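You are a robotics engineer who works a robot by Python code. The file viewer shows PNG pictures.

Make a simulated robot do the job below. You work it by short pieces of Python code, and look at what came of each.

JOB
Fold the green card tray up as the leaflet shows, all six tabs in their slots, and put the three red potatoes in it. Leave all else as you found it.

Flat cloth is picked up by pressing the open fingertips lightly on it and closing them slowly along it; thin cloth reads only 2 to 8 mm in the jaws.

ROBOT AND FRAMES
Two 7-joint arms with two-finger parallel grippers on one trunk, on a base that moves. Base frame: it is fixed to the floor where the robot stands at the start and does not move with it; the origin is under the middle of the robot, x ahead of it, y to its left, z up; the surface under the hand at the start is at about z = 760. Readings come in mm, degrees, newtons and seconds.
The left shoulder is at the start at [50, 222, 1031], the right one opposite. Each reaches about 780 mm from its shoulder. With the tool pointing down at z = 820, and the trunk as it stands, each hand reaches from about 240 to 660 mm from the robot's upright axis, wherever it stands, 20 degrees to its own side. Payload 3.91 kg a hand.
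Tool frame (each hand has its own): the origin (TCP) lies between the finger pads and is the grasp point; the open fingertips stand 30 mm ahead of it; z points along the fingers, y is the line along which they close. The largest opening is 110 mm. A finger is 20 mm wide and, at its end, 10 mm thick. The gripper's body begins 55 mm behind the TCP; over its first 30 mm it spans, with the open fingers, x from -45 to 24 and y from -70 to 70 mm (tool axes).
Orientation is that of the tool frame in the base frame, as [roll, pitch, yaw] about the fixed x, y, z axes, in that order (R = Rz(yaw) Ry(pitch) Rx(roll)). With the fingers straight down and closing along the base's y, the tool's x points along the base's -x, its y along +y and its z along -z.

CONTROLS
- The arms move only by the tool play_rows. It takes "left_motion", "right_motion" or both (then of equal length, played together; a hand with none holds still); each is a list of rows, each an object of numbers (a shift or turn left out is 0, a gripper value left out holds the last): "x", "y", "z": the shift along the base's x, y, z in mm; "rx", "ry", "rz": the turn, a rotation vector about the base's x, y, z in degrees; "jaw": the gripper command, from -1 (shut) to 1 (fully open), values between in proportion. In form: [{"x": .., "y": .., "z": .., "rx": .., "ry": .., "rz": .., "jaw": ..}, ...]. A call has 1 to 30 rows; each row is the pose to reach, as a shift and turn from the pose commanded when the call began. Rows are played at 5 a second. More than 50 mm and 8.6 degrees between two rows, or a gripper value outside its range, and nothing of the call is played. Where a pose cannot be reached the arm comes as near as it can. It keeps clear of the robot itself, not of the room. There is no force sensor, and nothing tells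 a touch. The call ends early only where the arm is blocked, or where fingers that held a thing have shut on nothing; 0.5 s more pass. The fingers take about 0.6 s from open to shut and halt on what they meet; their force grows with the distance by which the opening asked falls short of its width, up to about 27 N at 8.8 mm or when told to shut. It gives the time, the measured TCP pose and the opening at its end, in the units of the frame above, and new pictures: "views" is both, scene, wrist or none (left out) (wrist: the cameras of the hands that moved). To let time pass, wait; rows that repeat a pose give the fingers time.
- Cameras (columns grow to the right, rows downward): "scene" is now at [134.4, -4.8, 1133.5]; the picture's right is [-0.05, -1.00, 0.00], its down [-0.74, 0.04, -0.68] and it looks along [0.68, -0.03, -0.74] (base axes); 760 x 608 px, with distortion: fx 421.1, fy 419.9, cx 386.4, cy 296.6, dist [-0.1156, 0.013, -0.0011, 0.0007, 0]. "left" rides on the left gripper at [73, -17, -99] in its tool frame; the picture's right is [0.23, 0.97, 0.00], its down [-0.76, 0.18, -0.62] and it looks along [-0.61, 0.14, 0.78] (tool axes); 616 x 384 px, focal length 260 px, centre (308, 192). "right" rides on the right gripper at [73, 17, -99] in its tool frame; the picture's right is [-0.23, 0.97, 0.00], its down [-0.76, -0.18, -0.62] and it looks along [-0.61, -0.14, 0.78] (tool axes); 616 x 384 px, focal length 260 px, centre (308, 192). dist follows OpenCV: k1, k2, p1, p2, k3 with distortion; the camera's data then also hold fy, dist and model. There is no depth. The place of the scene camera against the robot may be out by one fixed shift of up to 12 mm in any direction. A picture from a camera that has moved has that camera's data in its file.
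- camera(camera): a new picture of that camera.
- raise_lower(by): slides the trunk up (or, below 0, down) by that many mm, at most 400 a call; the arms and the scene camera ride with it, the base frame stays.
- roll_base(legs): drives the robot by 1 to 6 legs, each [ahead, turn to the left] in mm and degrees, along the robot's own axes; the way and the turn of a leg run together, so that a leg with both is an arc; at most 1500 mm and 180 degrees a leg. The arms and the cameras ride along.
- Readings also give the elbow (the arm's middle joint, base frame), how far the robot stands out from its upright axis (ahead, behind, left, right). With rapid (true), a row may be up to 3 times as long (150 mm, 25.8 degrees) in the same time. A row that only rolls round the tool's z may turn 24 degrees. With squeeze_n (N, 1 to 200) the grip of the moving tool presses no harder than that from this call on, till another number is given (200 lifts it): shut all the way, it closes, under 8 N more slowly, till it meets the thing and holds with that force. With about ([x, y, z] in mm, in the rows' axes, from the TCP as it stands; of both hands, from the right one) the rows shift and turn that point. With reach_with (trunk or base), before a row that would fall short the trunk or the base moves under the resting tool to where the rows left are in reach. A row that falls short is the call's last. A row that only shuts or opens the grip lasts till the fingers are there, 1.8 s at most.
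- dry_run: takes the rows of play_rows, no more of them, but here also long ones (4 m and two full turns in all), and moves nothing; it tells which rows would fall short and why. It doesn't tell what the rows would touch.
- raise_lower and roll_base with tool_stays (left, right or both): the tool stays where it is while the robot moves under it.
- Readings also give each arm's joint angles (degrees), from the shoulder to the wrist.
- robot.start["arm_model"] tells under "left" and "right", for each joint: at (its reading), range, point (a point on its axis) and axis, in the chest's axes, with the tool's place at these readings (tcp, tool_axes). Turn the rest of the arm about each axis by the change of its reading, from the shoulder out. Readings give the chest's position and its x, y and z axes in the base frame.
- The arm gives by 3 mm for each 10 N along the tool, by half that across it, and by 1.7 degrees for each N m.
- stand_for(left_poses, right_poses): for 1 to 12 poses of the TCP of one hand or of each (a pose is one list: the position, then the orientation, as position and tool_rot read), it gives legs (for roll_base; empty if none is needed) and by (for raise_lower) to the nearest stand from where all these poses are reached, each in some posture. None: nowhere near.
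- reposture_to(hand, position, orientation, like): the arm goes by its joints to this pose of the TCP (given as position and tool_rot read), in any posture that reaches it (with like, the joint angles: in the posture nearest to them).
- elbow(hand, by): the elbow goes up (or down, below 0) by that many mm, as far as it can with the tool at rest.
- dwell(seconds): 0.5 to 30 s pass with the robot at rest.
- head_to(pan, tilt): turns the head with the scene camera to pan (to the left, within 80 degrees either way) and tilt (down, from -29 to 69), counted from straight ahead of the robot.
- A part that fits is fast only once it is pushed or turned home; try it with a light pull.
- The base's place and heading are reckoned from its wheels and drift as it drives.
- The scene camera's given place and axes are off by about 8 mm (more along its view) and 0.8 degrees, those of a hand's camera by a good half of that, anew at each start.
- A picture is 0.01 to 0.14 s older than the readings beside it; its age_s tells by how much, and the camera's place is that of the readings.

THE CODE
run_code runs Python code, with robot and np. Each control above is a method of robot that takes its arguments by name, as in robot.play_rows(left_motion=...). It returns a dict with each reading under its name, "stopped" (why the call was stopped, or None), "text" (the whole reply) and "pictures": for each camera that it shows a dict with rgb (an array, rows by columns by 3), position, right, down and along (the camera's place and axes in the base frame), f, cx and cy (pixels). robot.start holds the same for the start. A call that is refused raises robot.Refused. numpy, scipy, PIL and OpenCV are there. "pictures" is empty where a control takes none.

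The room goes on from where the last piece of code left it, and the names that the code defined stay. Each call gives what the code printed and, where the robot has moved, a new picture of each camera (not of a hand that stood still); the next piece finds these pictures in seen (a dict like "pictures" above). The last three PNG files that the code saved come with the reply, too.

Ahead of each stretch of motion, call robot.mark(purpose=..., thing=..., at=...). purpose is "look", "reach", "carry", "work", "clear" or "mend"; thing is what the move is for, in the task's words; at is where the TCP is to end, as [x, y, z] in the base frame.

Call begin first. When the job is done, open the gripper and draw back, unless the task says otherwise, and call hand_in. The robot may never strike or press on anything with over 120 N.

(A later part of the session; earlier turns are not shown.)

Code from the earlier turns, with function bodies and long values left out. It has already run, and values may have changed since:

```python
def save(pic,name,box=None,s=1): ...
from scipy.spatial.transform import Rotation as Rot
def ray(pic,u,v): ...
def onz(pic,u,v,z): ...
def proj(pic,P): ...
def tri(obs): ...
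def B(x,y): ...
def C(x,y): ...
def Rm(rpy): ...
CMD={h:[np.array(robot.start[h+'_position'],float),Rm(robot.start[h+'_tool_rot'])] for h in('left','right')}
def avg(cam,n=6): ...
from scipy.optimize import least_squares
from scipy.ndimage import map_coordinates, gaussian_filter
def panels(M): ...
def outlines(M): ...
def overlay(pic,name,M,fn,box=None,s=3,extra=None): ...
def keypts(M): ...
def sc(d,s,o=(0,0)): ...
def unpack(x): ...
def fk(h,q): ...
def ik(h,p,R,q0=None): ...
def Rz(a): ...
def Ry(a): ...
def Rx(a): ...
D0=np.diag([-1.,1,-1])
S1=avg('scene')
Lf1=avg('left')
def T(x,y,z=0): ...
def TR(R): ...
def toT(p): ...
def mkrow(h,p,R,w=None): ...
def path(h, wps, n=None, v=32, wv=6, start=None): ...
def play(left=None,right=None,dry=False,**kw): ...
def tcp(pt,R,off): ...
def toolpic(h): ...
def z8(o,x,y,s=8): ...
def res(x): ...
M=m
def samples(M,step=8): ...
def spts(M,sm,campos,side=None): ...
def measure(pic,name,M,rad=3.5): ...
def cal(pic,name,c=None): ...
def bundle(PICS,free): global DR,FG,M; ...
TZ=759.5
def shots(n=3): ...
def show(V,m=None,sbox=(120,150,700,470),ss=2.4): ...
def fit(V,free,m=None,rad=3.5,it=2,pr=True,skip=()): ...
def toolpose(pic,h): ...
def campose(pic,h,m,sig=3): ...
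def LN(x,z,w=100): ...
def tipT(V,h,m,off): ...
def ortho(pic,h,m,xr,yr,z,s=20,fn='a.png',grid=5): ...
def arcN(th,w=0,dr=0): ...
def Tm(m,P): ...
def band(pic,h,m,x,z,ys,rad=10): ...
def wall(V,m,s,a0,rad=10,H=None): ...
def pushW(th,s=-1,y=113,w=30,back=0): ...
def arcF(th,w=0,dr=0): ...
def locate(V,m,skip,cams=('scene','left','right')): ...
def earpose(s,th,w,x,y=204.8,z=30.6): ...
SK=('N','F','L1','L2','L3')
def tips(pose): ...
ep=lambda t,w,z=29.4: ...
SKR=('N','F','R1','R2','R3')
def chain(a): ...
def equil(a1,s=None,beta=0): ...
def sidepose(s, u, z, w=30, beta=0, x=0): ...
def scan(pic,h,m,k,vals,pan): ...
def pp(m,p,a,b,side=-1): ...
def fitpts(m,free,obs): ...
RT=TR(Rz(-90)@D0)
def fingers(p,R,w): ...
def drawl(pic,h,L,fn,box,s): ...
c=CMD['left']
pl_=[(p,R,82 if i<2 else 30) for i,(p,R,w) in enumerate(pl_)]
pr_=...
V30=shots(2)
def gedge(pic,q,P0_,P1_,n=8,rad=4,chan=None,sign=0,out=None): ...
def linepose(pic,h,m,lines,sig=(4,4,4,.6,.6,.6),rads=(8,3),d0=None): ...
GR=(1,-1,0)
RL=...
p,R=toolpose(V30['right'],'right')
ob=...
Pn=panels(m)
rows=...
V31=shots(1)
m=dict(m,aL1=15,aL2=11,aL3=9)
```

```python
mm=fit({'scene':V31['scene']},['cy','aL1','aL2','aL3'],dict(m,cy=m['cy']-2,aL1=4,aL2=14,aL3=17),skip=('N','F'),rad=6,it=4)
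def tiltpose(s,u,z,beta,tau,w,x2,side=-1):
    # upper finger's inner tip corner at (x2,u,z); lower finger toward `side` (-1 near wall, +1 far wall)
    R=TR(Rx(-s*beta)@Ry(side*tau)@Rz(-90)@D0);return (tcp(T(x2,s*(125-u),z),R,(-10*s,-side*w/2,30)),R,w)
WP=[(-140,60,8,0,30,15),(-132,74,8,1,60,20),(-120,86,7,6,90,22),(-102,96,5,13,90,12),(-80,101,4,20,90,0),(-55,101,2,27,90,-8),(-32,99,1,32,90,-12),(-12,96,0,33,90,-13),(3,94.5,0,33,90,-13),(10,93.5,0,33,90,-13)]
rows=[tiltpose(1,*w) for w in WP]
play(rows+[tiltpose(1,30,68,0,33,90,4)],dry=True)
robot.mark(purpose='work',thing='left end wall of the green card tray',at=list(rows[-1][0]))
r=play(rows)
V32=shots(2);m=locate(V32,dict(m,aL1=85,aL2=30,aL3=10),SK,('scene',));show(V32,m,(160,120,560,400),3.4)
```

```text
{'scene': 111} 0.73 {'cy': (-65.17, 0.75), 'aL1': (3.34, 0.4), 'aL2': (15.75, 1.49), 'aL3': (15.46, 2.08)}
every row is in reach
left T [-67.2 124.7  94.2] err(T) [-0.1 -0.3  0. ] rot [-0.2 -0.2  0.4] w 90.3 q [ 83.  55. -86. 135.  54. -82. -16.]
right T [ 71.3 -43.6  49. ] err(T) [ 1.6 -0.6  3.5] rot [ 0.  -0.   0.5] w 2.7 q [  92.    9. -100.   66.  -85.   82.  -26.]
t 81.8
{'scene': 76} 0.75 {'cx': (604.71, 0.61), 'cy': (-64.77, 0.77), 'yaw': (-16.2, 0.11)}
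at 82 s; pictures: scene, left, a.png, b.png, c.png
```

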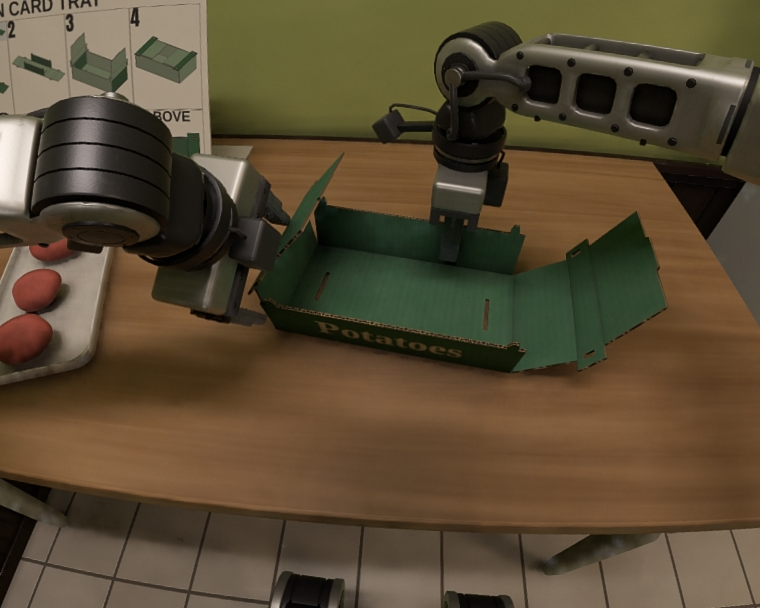

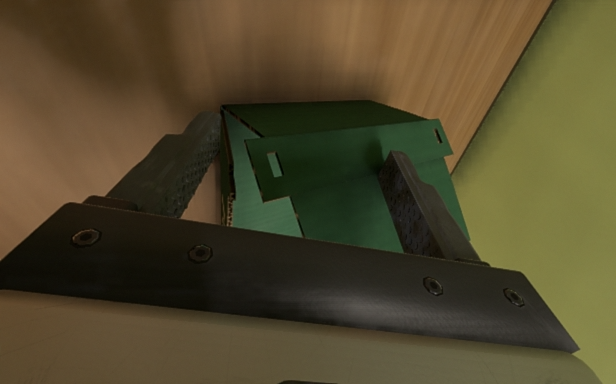

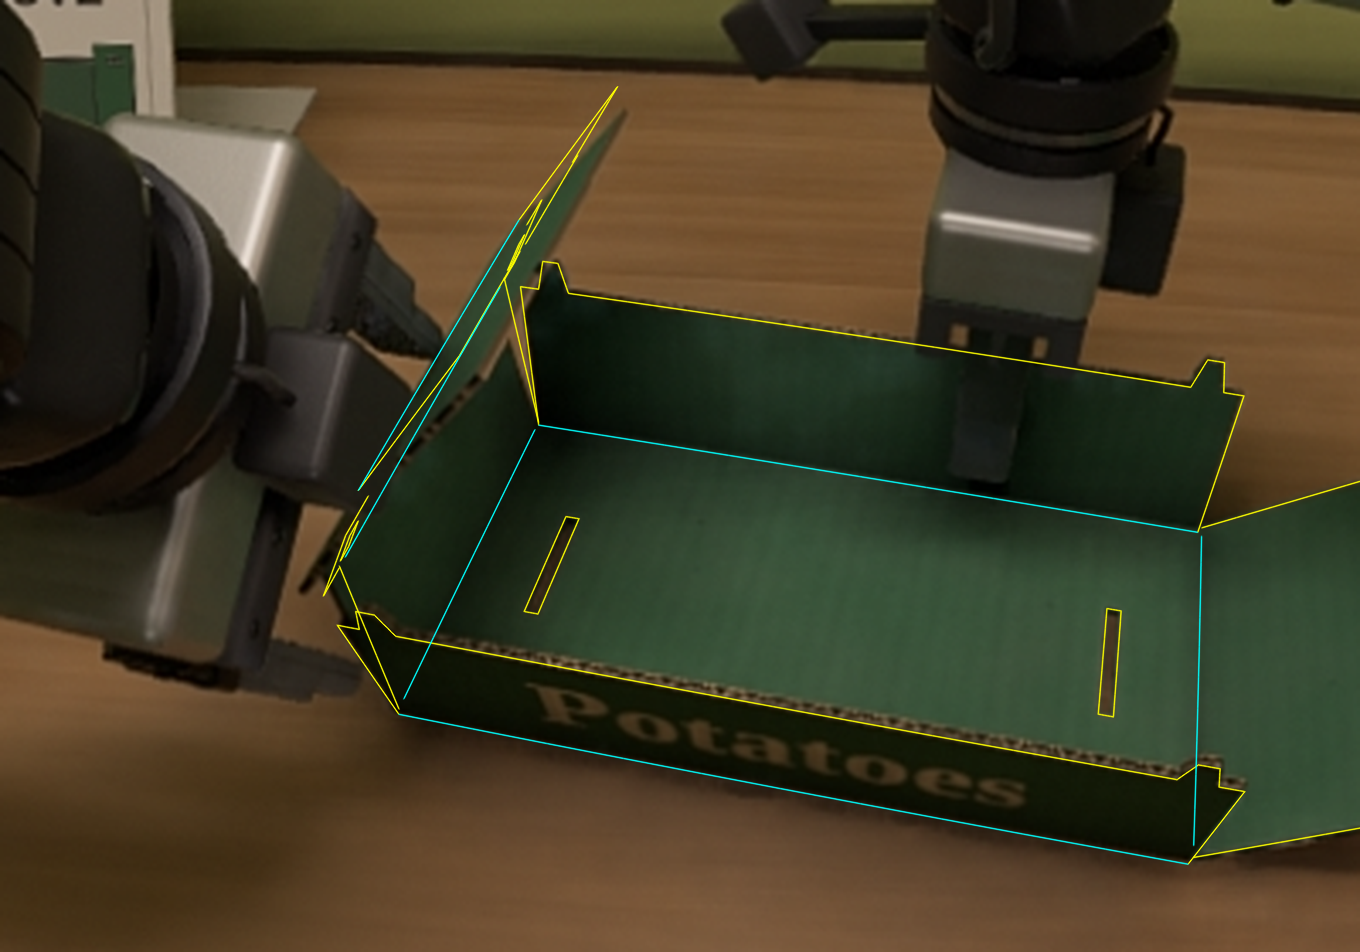

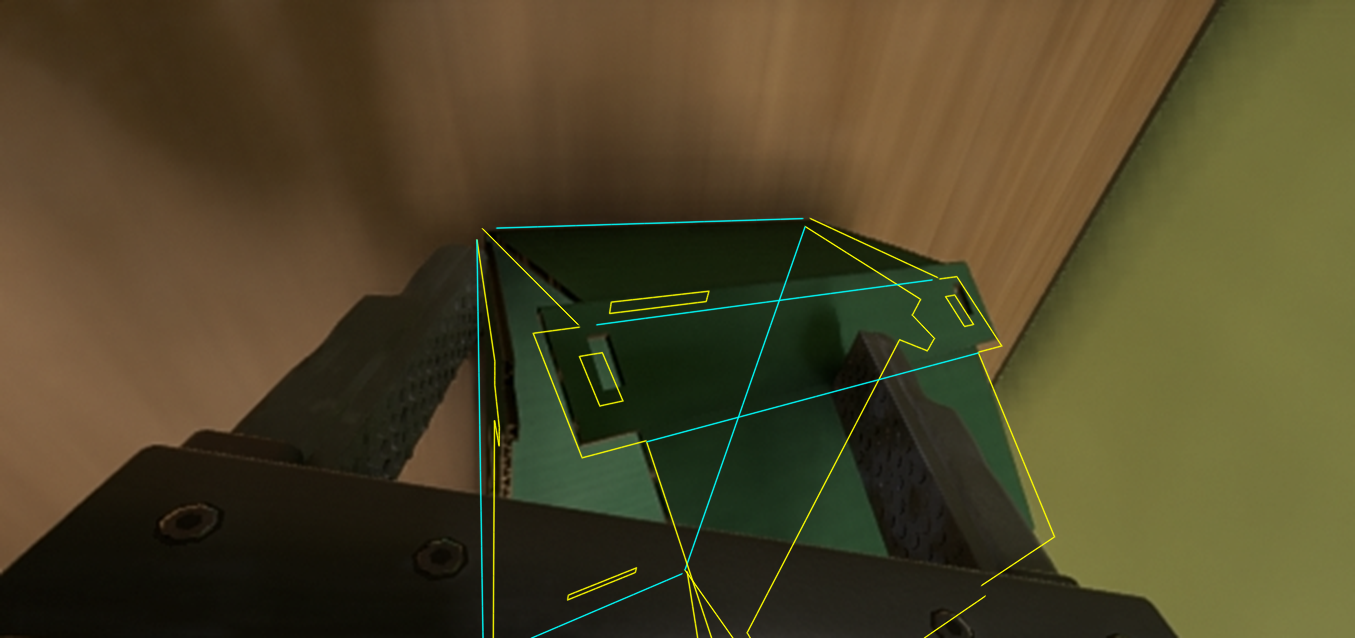

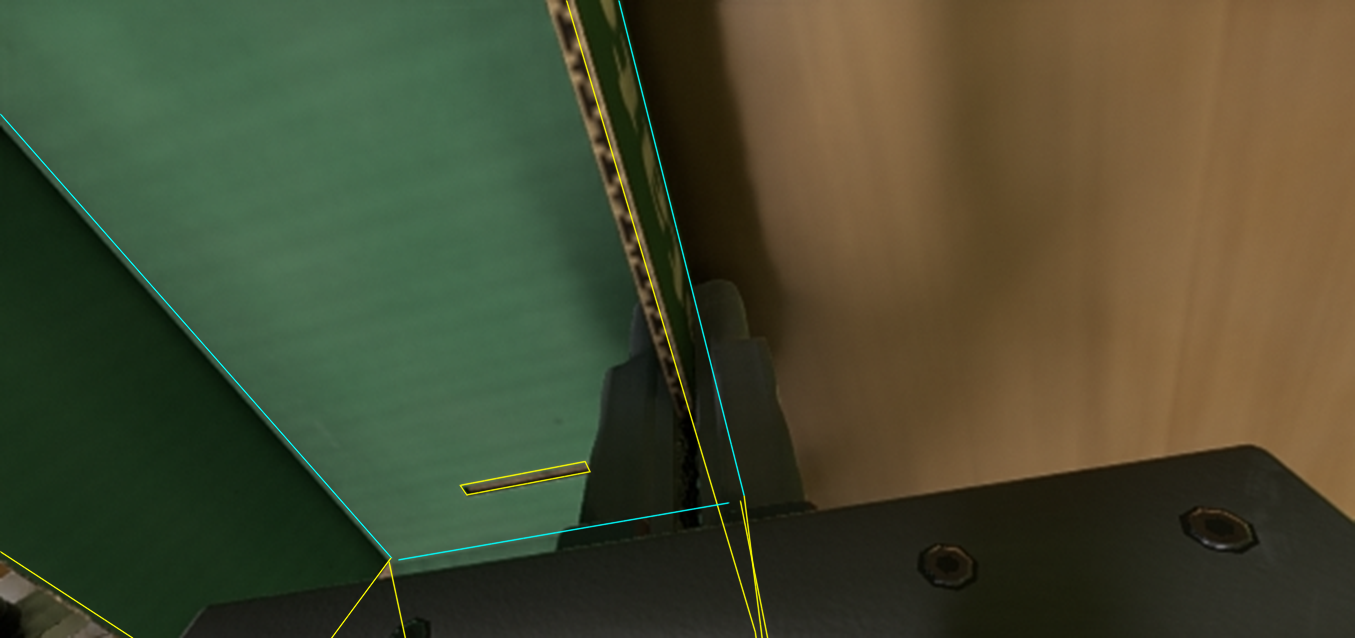

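```python
def saveb(pic,fn,box,s,g=.62):
    im=(255*(pic['rgb']/255.)**g).astype(np.uint8);save(im,fn,box,s)
saveb(V32['left'],'a.png',(200,85,340,235),8);saveb(V32['left'],'b.png',(350,85,490,255),7);saveb(V32['scene'],'c.png',(235,140,375,345),6)
```

```text
at 82 s; pictures: a.png, b.png, c.png
```

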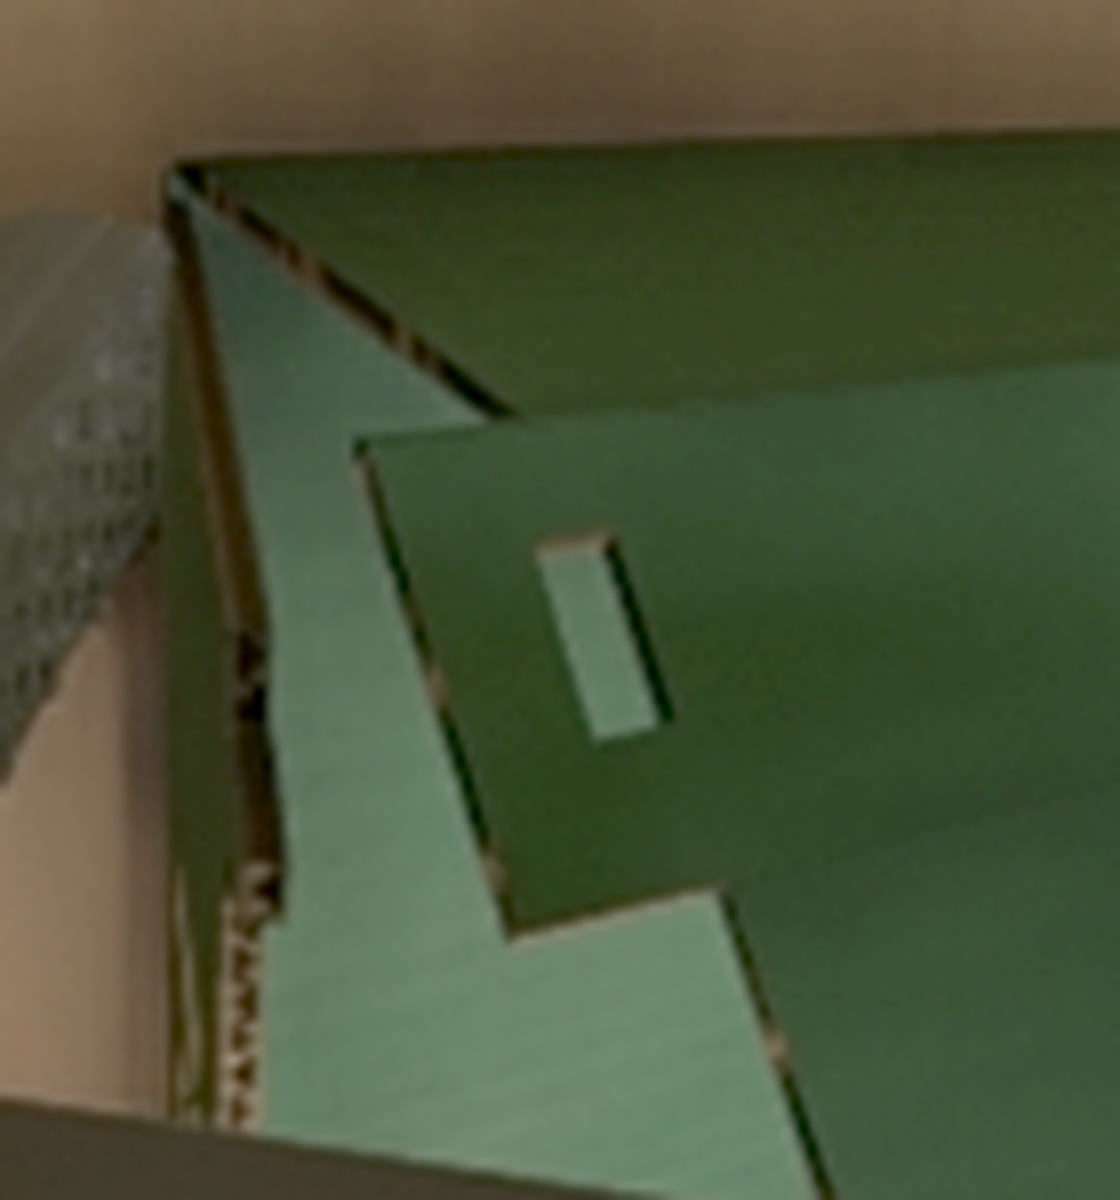

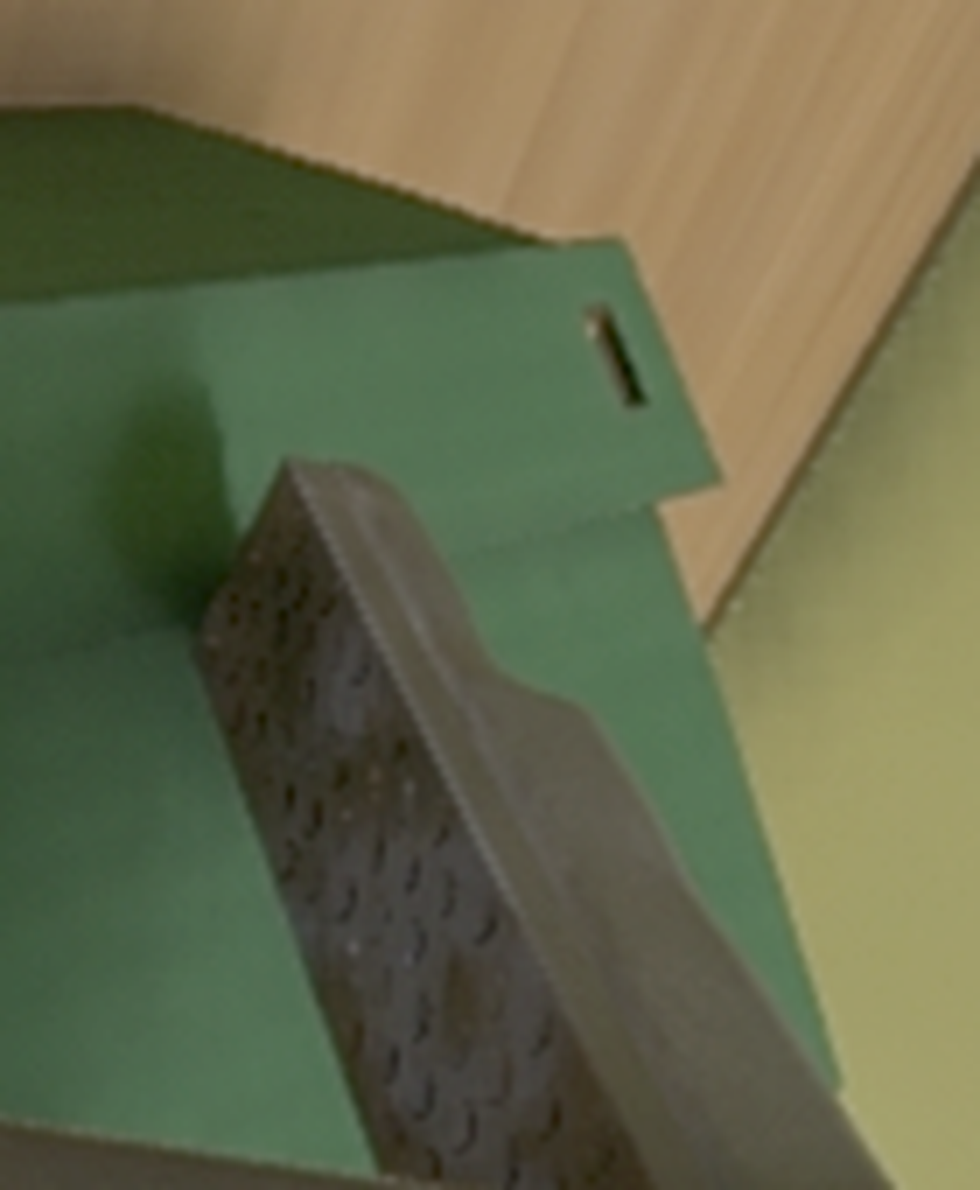

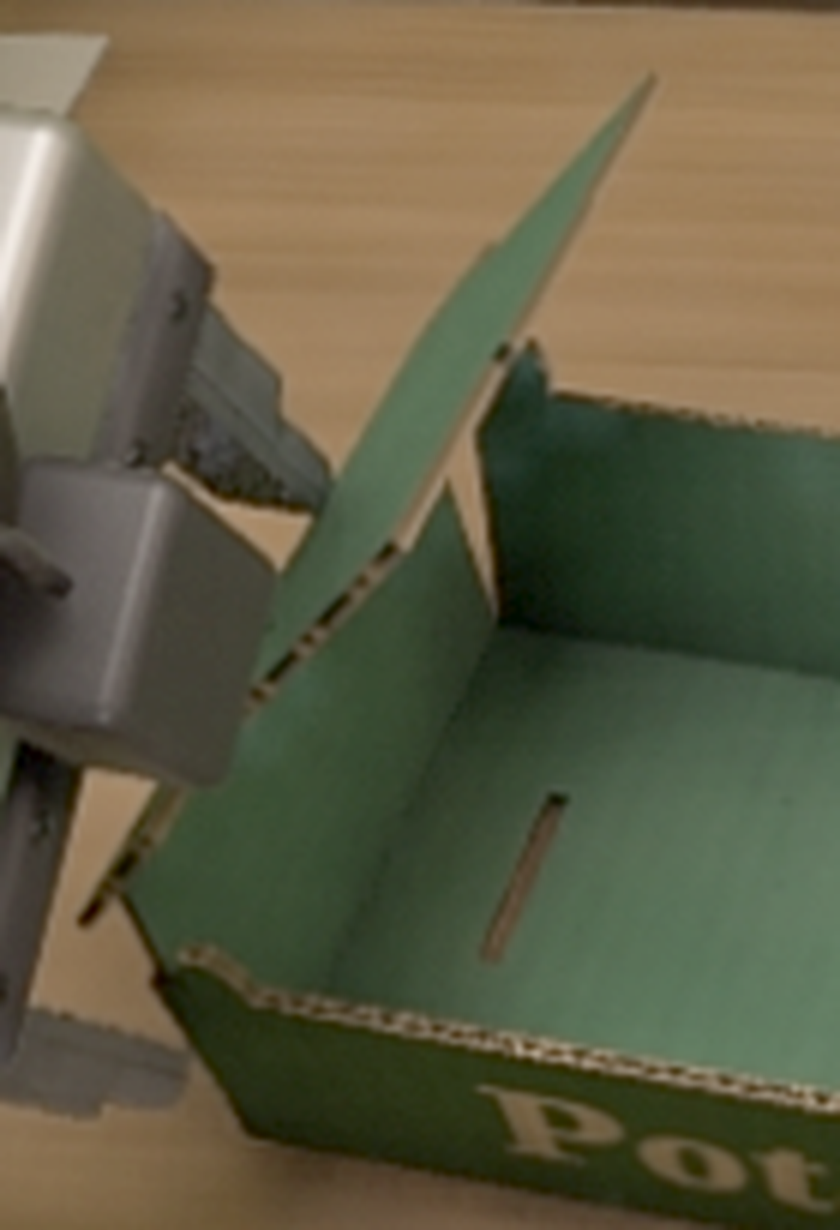

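```python
def fitpts2(m,free,V,obs,sig={'left':(2,2,2,.3,.3,.3),'right':(3,3,3,.4,.4,.4)}):
    cams=[h for h in sig if any(o[0]==h for o in obs)];nf=len(free)
    def res(x):
        mm=dict(m);mm.update(zip(free,x));ds=dict(zip(cams,x[nf:].reshape(-1,6)))
        Q={h:cal(dict(V[h],d=ds[h]) if h in ds else V[h],h) for h in V}
        return np.concatenate([(proj(Q[h],pp(mm,*k))[0]-uv)/.5 for h,k,uv in obs]+[ds[h]/sig[h] for h in cams])
    s=least_squares(res,np.r_[[m[k] for k in free],np.zeros(6*len(cams))],loss='soft_l1');sd=np.sqrt(np.diag(np.linalg.pinv(s.jac.T@s.jac)))
    for h,d in zip(cams,s.x[nf:].reshape(-1,6)): V[h]['d']=d
    print({k:(round(float(a),2),round(float(b),2)) for k,a,b in zip(free,s.x,sd)},'d',s.x[nf:],'res px',(s.fun[:2*len(obs)]*.5).round(1));return dict(m,**dict(zip(free,s.x)))
A_=lambda x,y:z8((200,85),x,y,8);B_=lambda x,y:z8((350,85),x,y,7);C_=lambda x,y:z8((235,140),x,y,6)
obs=[('left',('L2',-72.7,7.3),A_(533,543)),('left',('L2',-67.1,7.3),A_(614,531)),('left',('L2',-67.1,19.8),A_(676,718)),('left',('L2',-72.7,19.8),A_(595,743)),
('left',('L2',-80.8,30),A_(520,938)),('left',('L1',-70,0),A_(185,160)),('left',('L1',70,0),B_(135,104)),('left',('L2',80.8,30),B_(723,482)),('left',('L2',72.7,19.8),B_(648,403)),('left',('L2',67.1,7.3),B_(583,310)),('left',('L3',64,64.3),B_(842,1088)),
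('left',('N',123,63.9,0),A_(250,632)),('left',('N',111,75.9,0),A_(264,892)),
('scene',('L3',64,64.3),C_(650,73)),('scene',('L3',-64,64.3),C_(393,540)),('scene',('L2',-80.8,0,0),C_(88,918)),('scene',('N',123,63.9,0),C_(158,975))]
m=fitpts2(m,['aL1','aL2','aL3','aN'],V32,obs);m2=fitpts2(m,['aL1','aL2','aL3','aN','He'],dict(V32,left=dict(V32['left'])),obs)
def inT(V,h,m,off):
    p,R=toolpose(V[h],h);return (p+R@np.array(off)-[m['cx'],m['cy'],TZ])@Rz(m['yaw'])
print('f2',inT(V32,'left',m,(-10,45,30)),'f1',inT(V32,'left',m,(-10,-45,30)))
linepose(V32['right'],'right',m,RL)
def farlean(V,m):
    q=cal(V['right'],'right');o=[]
    for x,sg in((68.55,1),(71.45,-1)):
        ob=gedge(V['right'],q,Tm(m,(x,20,63.9))[0],Tm(m,(x,-15,63.9))[0],3,4,GR,0,Rz(m['yaw'])@[sg,0,0])
        for P,uv,n,t in ob: o.append(((onz(q,*uv,m['cz']+63.9)-[m['cx'],m['cy'],0])@Rz(m['yaw']))[0])
    print('far wall top edges x',np.round(o,2).tolist(),'centre',np.mean(o).round(2))
farlean(V32,m)
overlay(V32['left'],'left',m,'a.png',(190,80,490,260),4.5)
```

```text
{'aL1': (80.13, 0.26), 'aL2': (46.2, 1.16), 'aL3': (2.34, 1.34), 'aN': (75.11, 0.21)} d [-0.7  1.  -1.4  0.2 -0.3  0.2] res px [-0.   0.2  0.1  0.2  0.   0.5 -0.1 -0.5  0.  -0.8 -0.8 -0.3  0.5 -0.2  0.   0.3  0.2  0.7 -0.5 -0.3 -0.1 -0.1  0.  -0.1  0.2  1.2  0.9 -0.1 -0.2 -0.3 -1.1
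  1.  -1.7  0.3]
{'aL1': (80.04, 0.33), 'aL2': (46.62, 1.45), 'aL3': (2.07, 1.45), 'aN': (75.15, 0.22), 'He': (65.85, 0.55)} d [-0.5  1.1 -1.5  0.3 -0.4  0.2] res px [ 0.   0.2  0.2  0.2  0.   0.6 -0.1 -0.5 -0.  -0.7 -0.9 -0.3  0.4 -0.2  0.   0.3  0.3  0.7 -0.4 -0.4 -0.1 -0.1  0.  -0.2  0.2  1.1  0.9 -0.2 -0.2 -0.4 -1.3
  0.9 -1.7  0.3]
f2 [-10.2 118.5  93.2] f1 [-85.6 120.9  44.1]
right d [-2.13, 1.15, 0.91, 0.25, 0.35, 0.57] res 0.47
far wall top edges x [67.7, 67.65, 67.57, 70.99, 70.95, 70.97] centre 69.3
at 82 s; pictures: a.png
```

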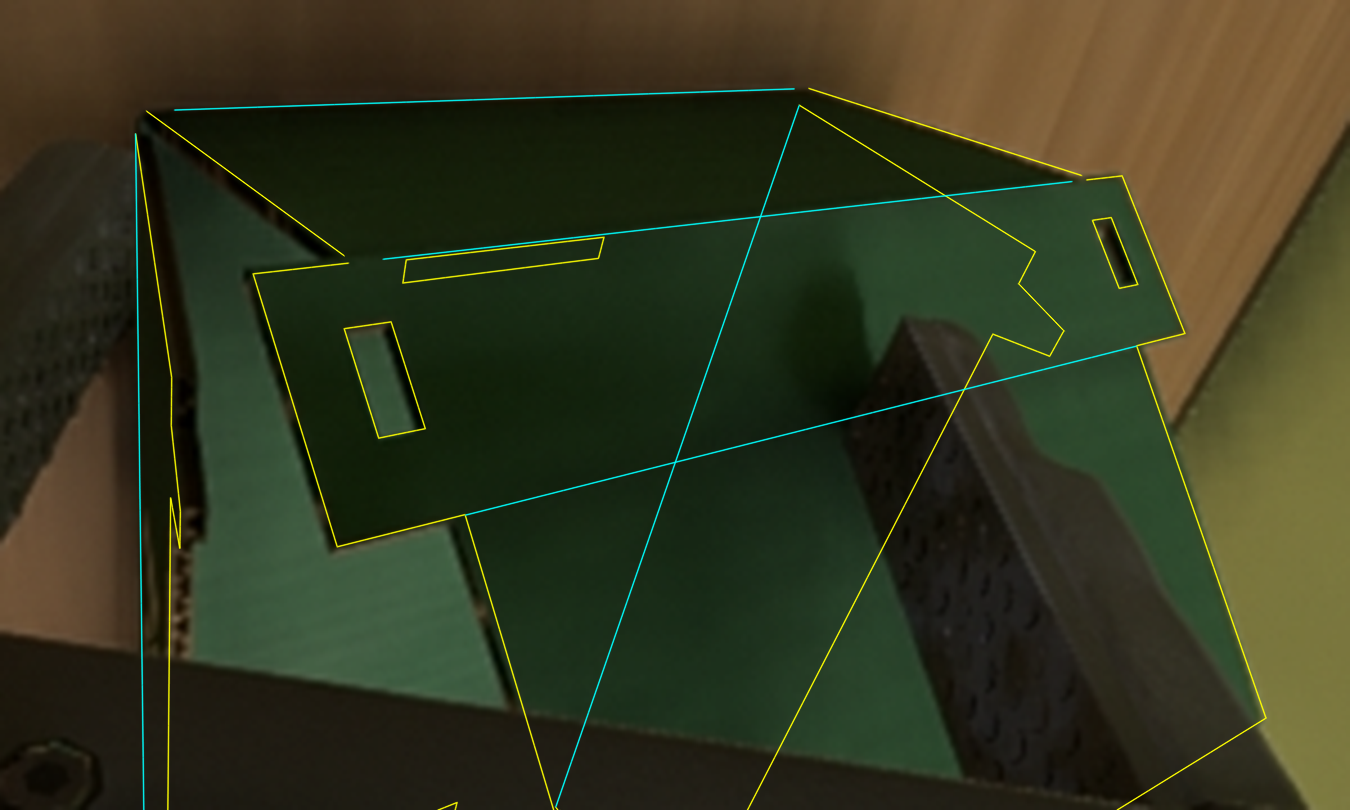

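```python
M.update(cx=m['cx'],cy=m['cy'],yaw=m['yaw'])
print(toT(CMD['left'][0]+CMD['left'][1]@[-10,45,30]))
WP=[(11,93.3,0,33,90,-7),(13,93,0,33,90,-1),(14,92.7,0,33,90,4.5)]
rows=[tiltpose(1,*w) for w in WP]
robot.mark(purpose='work',thing='left ledge of the green card tray',at=list(rows[-1][0]))
r=play(rows)
V33=shots(2);m=locate(V33,dict(m,aL1=87,aL2=37,aL3=3,aN=89),SK,('scene',));wall({'scene':V33['scene']},m,-1,88)
linepose(V33['right'],'right',m,RL);farlean(V33,m)
saveb(V33['left'],'a.png',(200,75,340,225),8);saveb(V33['left'],'b.png',(350,75,490,245),7);saveb(V33['scene'],'c.png',(235,140,375,345),6)
```

```text
[ -8.4 118.1  93.5]
left T [-51.2 120.9  94.1] err(T) [-1.6 -0.1  0.7] rot [-0.  -0.2 -0.2] w 90.4 q [ 83.  52. -86. 132.  54. -83. -15.]
right T [ 72.  -42.6  49. ] err(T) [ 1.9 -0.5  3.5] rot [ 0.1 -0.1  0.2] w 2.7 q [  92.    9. -100.   66.  -85.   82.  -26.]
t 82.7
{'scene': 76} 0.74 {'cx': (605.7, 0.61), 'cy': (-64.35, 0.77), 'yaw': (-16.81, 0.11)}
scene 10 angle 86.05 res 0.07
right d [4.03, -1.98, -10.92, -0.46, -0.91, -0.25] res 1.04
far wall top edges x [68.26, 67.64, 69.58, 72.28, 72.08, 69.95] centre 69.97
at 83 s; pictures: scene, left, a.png, b.png, c.png
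```

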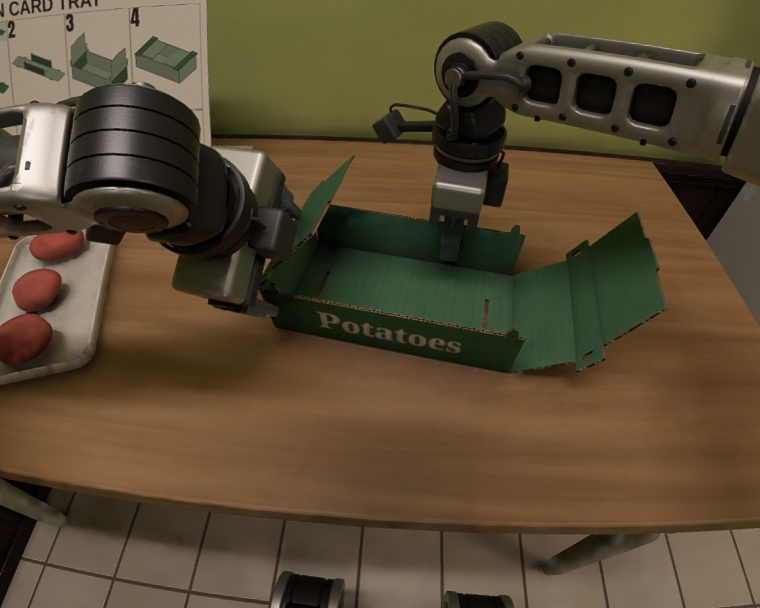

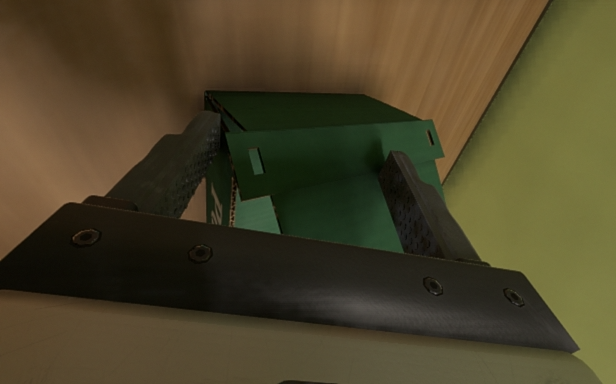

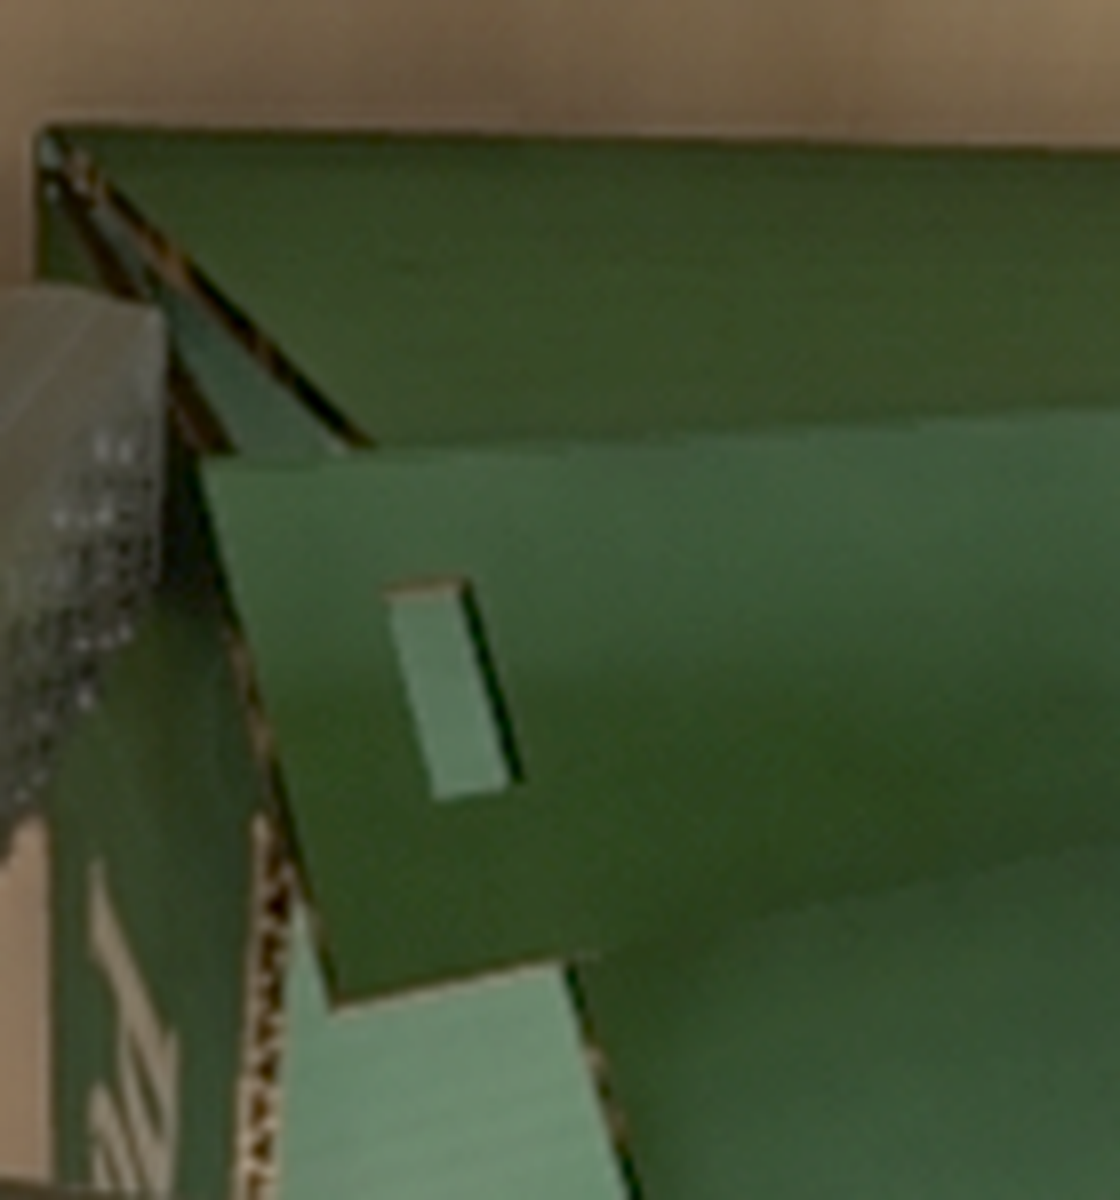

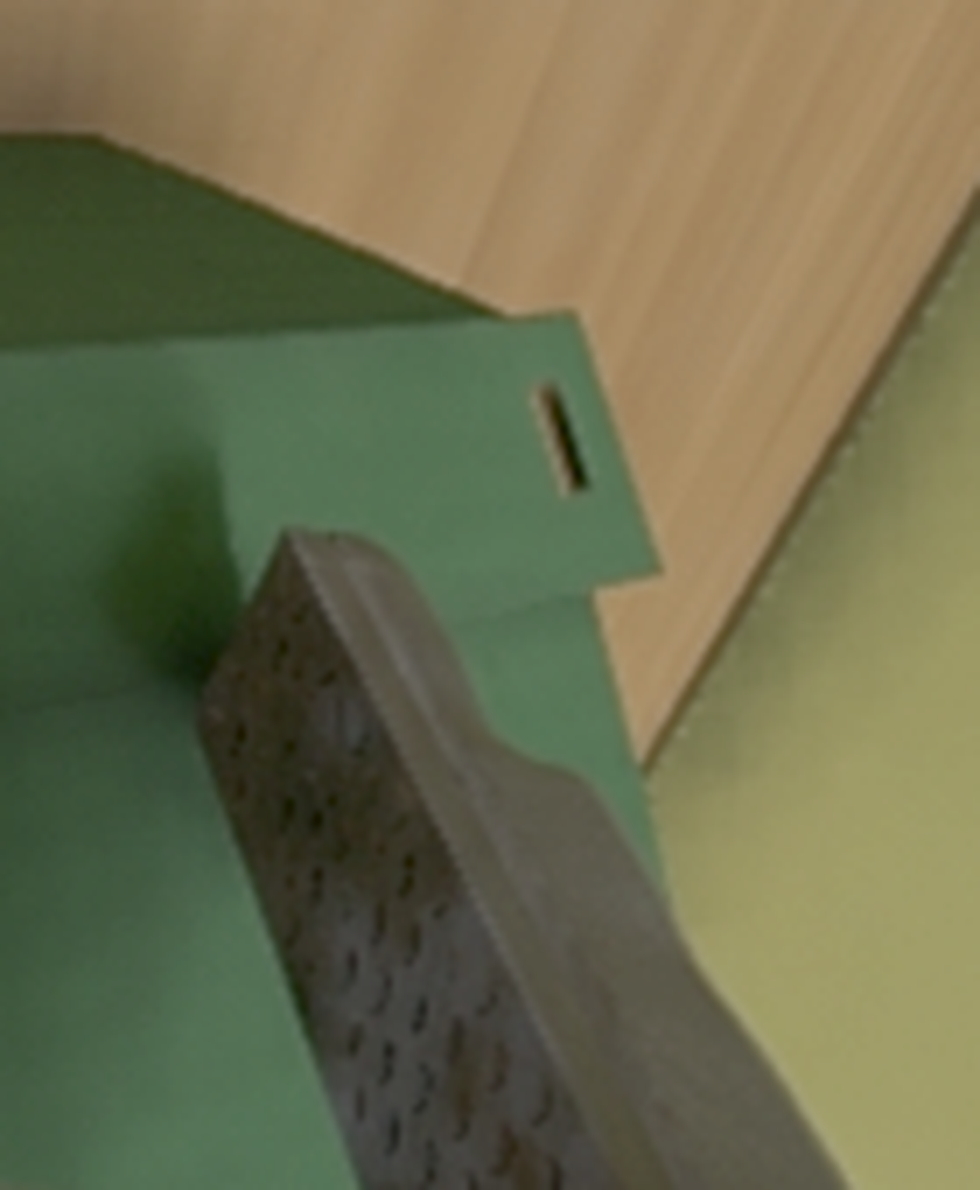

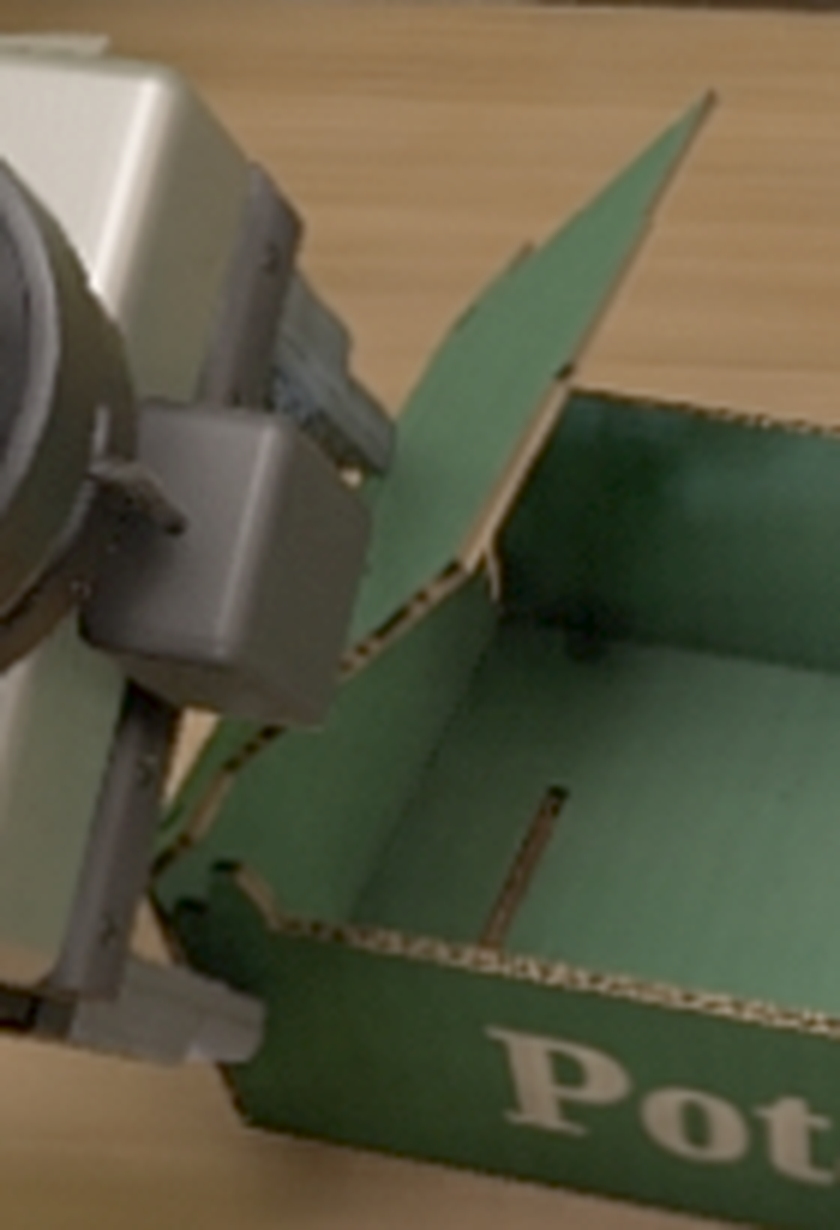

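```python
A_=lambda x,y:z8((200,75),x,y,8);B_=lambda x,y:z8((350,75),x,y,7)
obs=[('left',('L2',-72.7,7.3),A_(383,587)),('left',('L2',-67.1,7.3),A_(470,577)),('left',('L2',-67.1,19.8),A_(527,785)),('left',('L2',-72.7,19.8),A_(435,802)),
('left',('L2',-80.8,30),A_(340,1004)),('left',('L1',-70,0),A_(52,125)),('left',('L1',70,0),B_(96,135)),('left',('L2',80.8,30),B_(663,572)),('left',('L2',72.7,19.8),B_(592,490)),('left',('L2',67.1,7.3),B_(529,386)),
('scene',('L3',64,64.3),C_(709,88)),('scene',('L3',-64,64.3),C_(459,558)),('scene',('L2',-80.8,0,0),C_(152,884))]
m=fitpts2(dict(m,aN=86),['aL1','aL2','aL3'],V33,obs)
def nearlean(V,m,y0=95,y1=75,rad=5):
    q=cal(V['left'],'left');o=[];a=np.radians(m['aN']);xc=-70-63.9*np.cos(a);z=63.9*np.sin(a)
    for x,sg in((xc-1.45,1),(xc+1.45,-1)):
        for P,uv,n,t in gedge(V['left'],q,Tm(m,(x,y0,z))[0],Tm(m,(x,y1,z))[0],2,rad,GR,0,Rz(m['yaw'])@[sg,0,0]): o.append(((onz(q,*uv,m['cz']+z)-[m['cx'],m['cy'],0])@Rz(m['yaw']))[0])
    print('near wall top edges x',np.round(o,2).tolist(),'centre',np.mean(o).round(2))
nearlean(V33,m)
print('f2',inT(V33,'left',m,(-10,45,30)),'f1',inT(V33,'left',m,(-10,-45,30)))
linepose(V33['right'],'right',m,RL,rads=(4,3),d0=V32['right']['d']);farlean(V33,m)
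overlay(V33['left'],'left',m,'a.png',(190,80,490,260),4.5)
```

```text
{'aL1': (84.52, 0.4), 'aL2': (44.96, 1.27), 'aL3': (3.04, 1.73)} d [ 0.7 -0.9 -0.3  0.1 -0.4  0.3] res px [-0.4  0.1  0.1  0.2 -0.  -0.1  0.1 -0.3  0.5 -0.  -0.5 -0.1  0.3 -0.3 -0.1  0.3  0.1  0.3 -0.2 -0.1  0.7  0.4 -0.6 -0.2 -7.6  5.1]
near wall top edges x [-76.12, -76.25, -72.88, -72.75] centre -74.5
f2 [  0.4 111.2  93.4] f1 [-75.1 111.4  44.4]
right d [-1.43, 0.99, -0.44, 0.06, -0.21, -0.26] res 0.95
far wall top edges x [68.66, 68.68, 68.69, 71.95, 72.03, 72.08] centre 70.35
at 83 s; pictures: a.png
```

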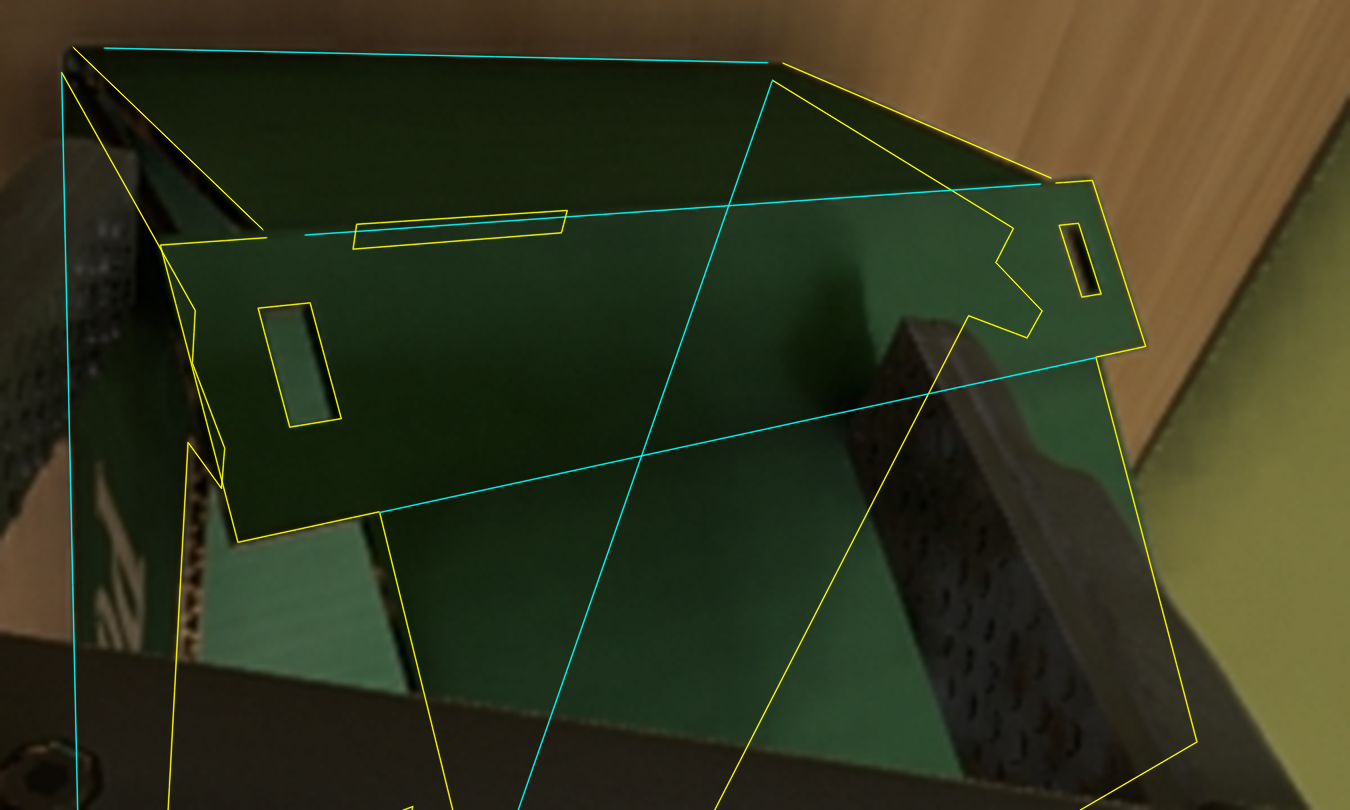

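```python
import inspect
V=shots(3);show(V,m)
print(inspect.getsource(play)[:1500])
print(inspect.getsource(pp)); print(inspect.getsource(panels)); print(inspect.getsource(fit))
```

```text
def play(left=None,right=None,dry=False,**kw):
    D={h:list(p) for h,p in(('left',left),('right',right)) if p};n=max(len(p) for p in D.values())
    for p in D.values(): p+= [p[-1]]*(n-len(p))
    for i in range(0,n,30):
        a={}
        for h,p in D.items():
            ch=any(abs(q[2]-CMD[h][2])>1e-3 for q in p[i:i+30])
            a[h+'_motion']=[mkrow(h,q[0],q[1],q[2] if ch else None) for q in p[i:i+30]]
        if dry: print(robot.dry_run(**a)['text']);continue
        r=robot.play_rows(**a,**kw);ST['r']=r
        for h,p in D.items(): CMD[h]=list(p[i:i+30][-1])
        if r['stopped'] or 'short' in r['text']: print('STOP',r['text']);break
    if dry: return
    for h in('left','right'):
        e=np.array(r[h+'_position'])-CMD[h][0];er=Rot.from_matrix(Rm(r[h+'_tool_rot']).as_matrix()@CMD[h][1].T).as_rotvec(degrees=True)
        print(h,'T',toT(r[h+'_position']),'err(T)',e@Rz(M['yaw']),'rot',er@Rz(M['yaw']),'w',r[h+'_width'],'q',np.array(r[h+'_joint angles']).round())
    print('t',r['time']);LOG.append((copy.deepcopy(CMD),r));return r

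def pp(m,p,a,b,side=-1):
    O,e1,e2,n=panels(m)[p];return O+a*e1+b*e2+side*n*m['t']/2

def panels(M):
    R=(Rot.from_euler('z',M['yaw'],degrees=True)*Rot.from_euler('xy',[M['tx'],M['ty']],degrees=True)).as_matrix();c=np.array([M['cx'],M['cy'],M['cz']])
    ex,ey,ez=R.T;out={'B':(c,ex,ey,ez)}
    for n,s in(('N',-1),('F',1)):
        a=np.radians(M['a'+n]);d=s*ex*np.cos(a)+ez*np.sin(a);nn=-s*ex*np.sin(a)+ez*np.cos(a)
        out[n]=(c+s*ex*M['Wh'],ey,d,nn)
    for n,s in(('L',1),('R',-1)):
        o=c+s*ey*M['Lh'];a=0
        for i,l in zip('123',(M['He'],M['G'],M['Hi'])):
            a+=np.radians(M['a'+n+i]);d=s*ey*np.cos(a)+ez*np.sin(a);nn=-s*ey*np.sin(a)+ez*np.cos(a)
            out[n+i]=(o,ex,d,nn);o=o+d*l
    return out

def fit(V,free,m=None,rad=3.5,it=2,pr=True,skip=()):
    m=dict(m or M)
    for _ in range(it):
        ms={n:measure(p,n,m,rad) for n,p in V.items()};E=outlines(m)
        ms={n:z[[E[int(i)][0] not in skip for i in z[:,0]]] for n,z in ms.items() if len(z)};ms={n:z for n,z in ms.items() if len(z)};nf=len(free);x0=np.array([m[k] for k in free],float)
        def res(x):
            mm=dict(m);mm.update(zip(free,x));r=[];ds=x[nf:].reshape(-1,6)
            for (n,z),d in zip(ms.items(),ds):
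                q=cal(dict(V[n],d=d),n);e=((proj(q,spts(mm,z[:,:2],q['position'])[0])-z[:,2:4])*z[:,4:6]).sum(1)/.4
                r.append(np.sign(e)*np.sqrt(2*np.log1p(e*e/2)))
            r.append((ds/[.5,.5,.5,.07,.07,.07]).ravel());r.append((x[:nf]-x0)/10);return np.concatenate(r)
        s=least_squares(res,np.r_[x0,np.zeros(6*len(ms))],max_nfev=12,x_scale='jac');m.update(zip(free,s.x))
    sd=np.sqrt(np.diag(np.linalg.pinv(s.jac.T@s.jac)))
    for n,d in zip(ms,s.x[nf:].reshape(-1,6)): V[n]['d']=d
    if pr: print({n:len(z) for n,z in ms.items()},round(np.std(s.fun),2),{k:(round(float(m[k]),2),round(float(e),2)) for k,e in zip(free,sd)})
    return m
at 83 s; pictures: a.png, b.png, c.png
```

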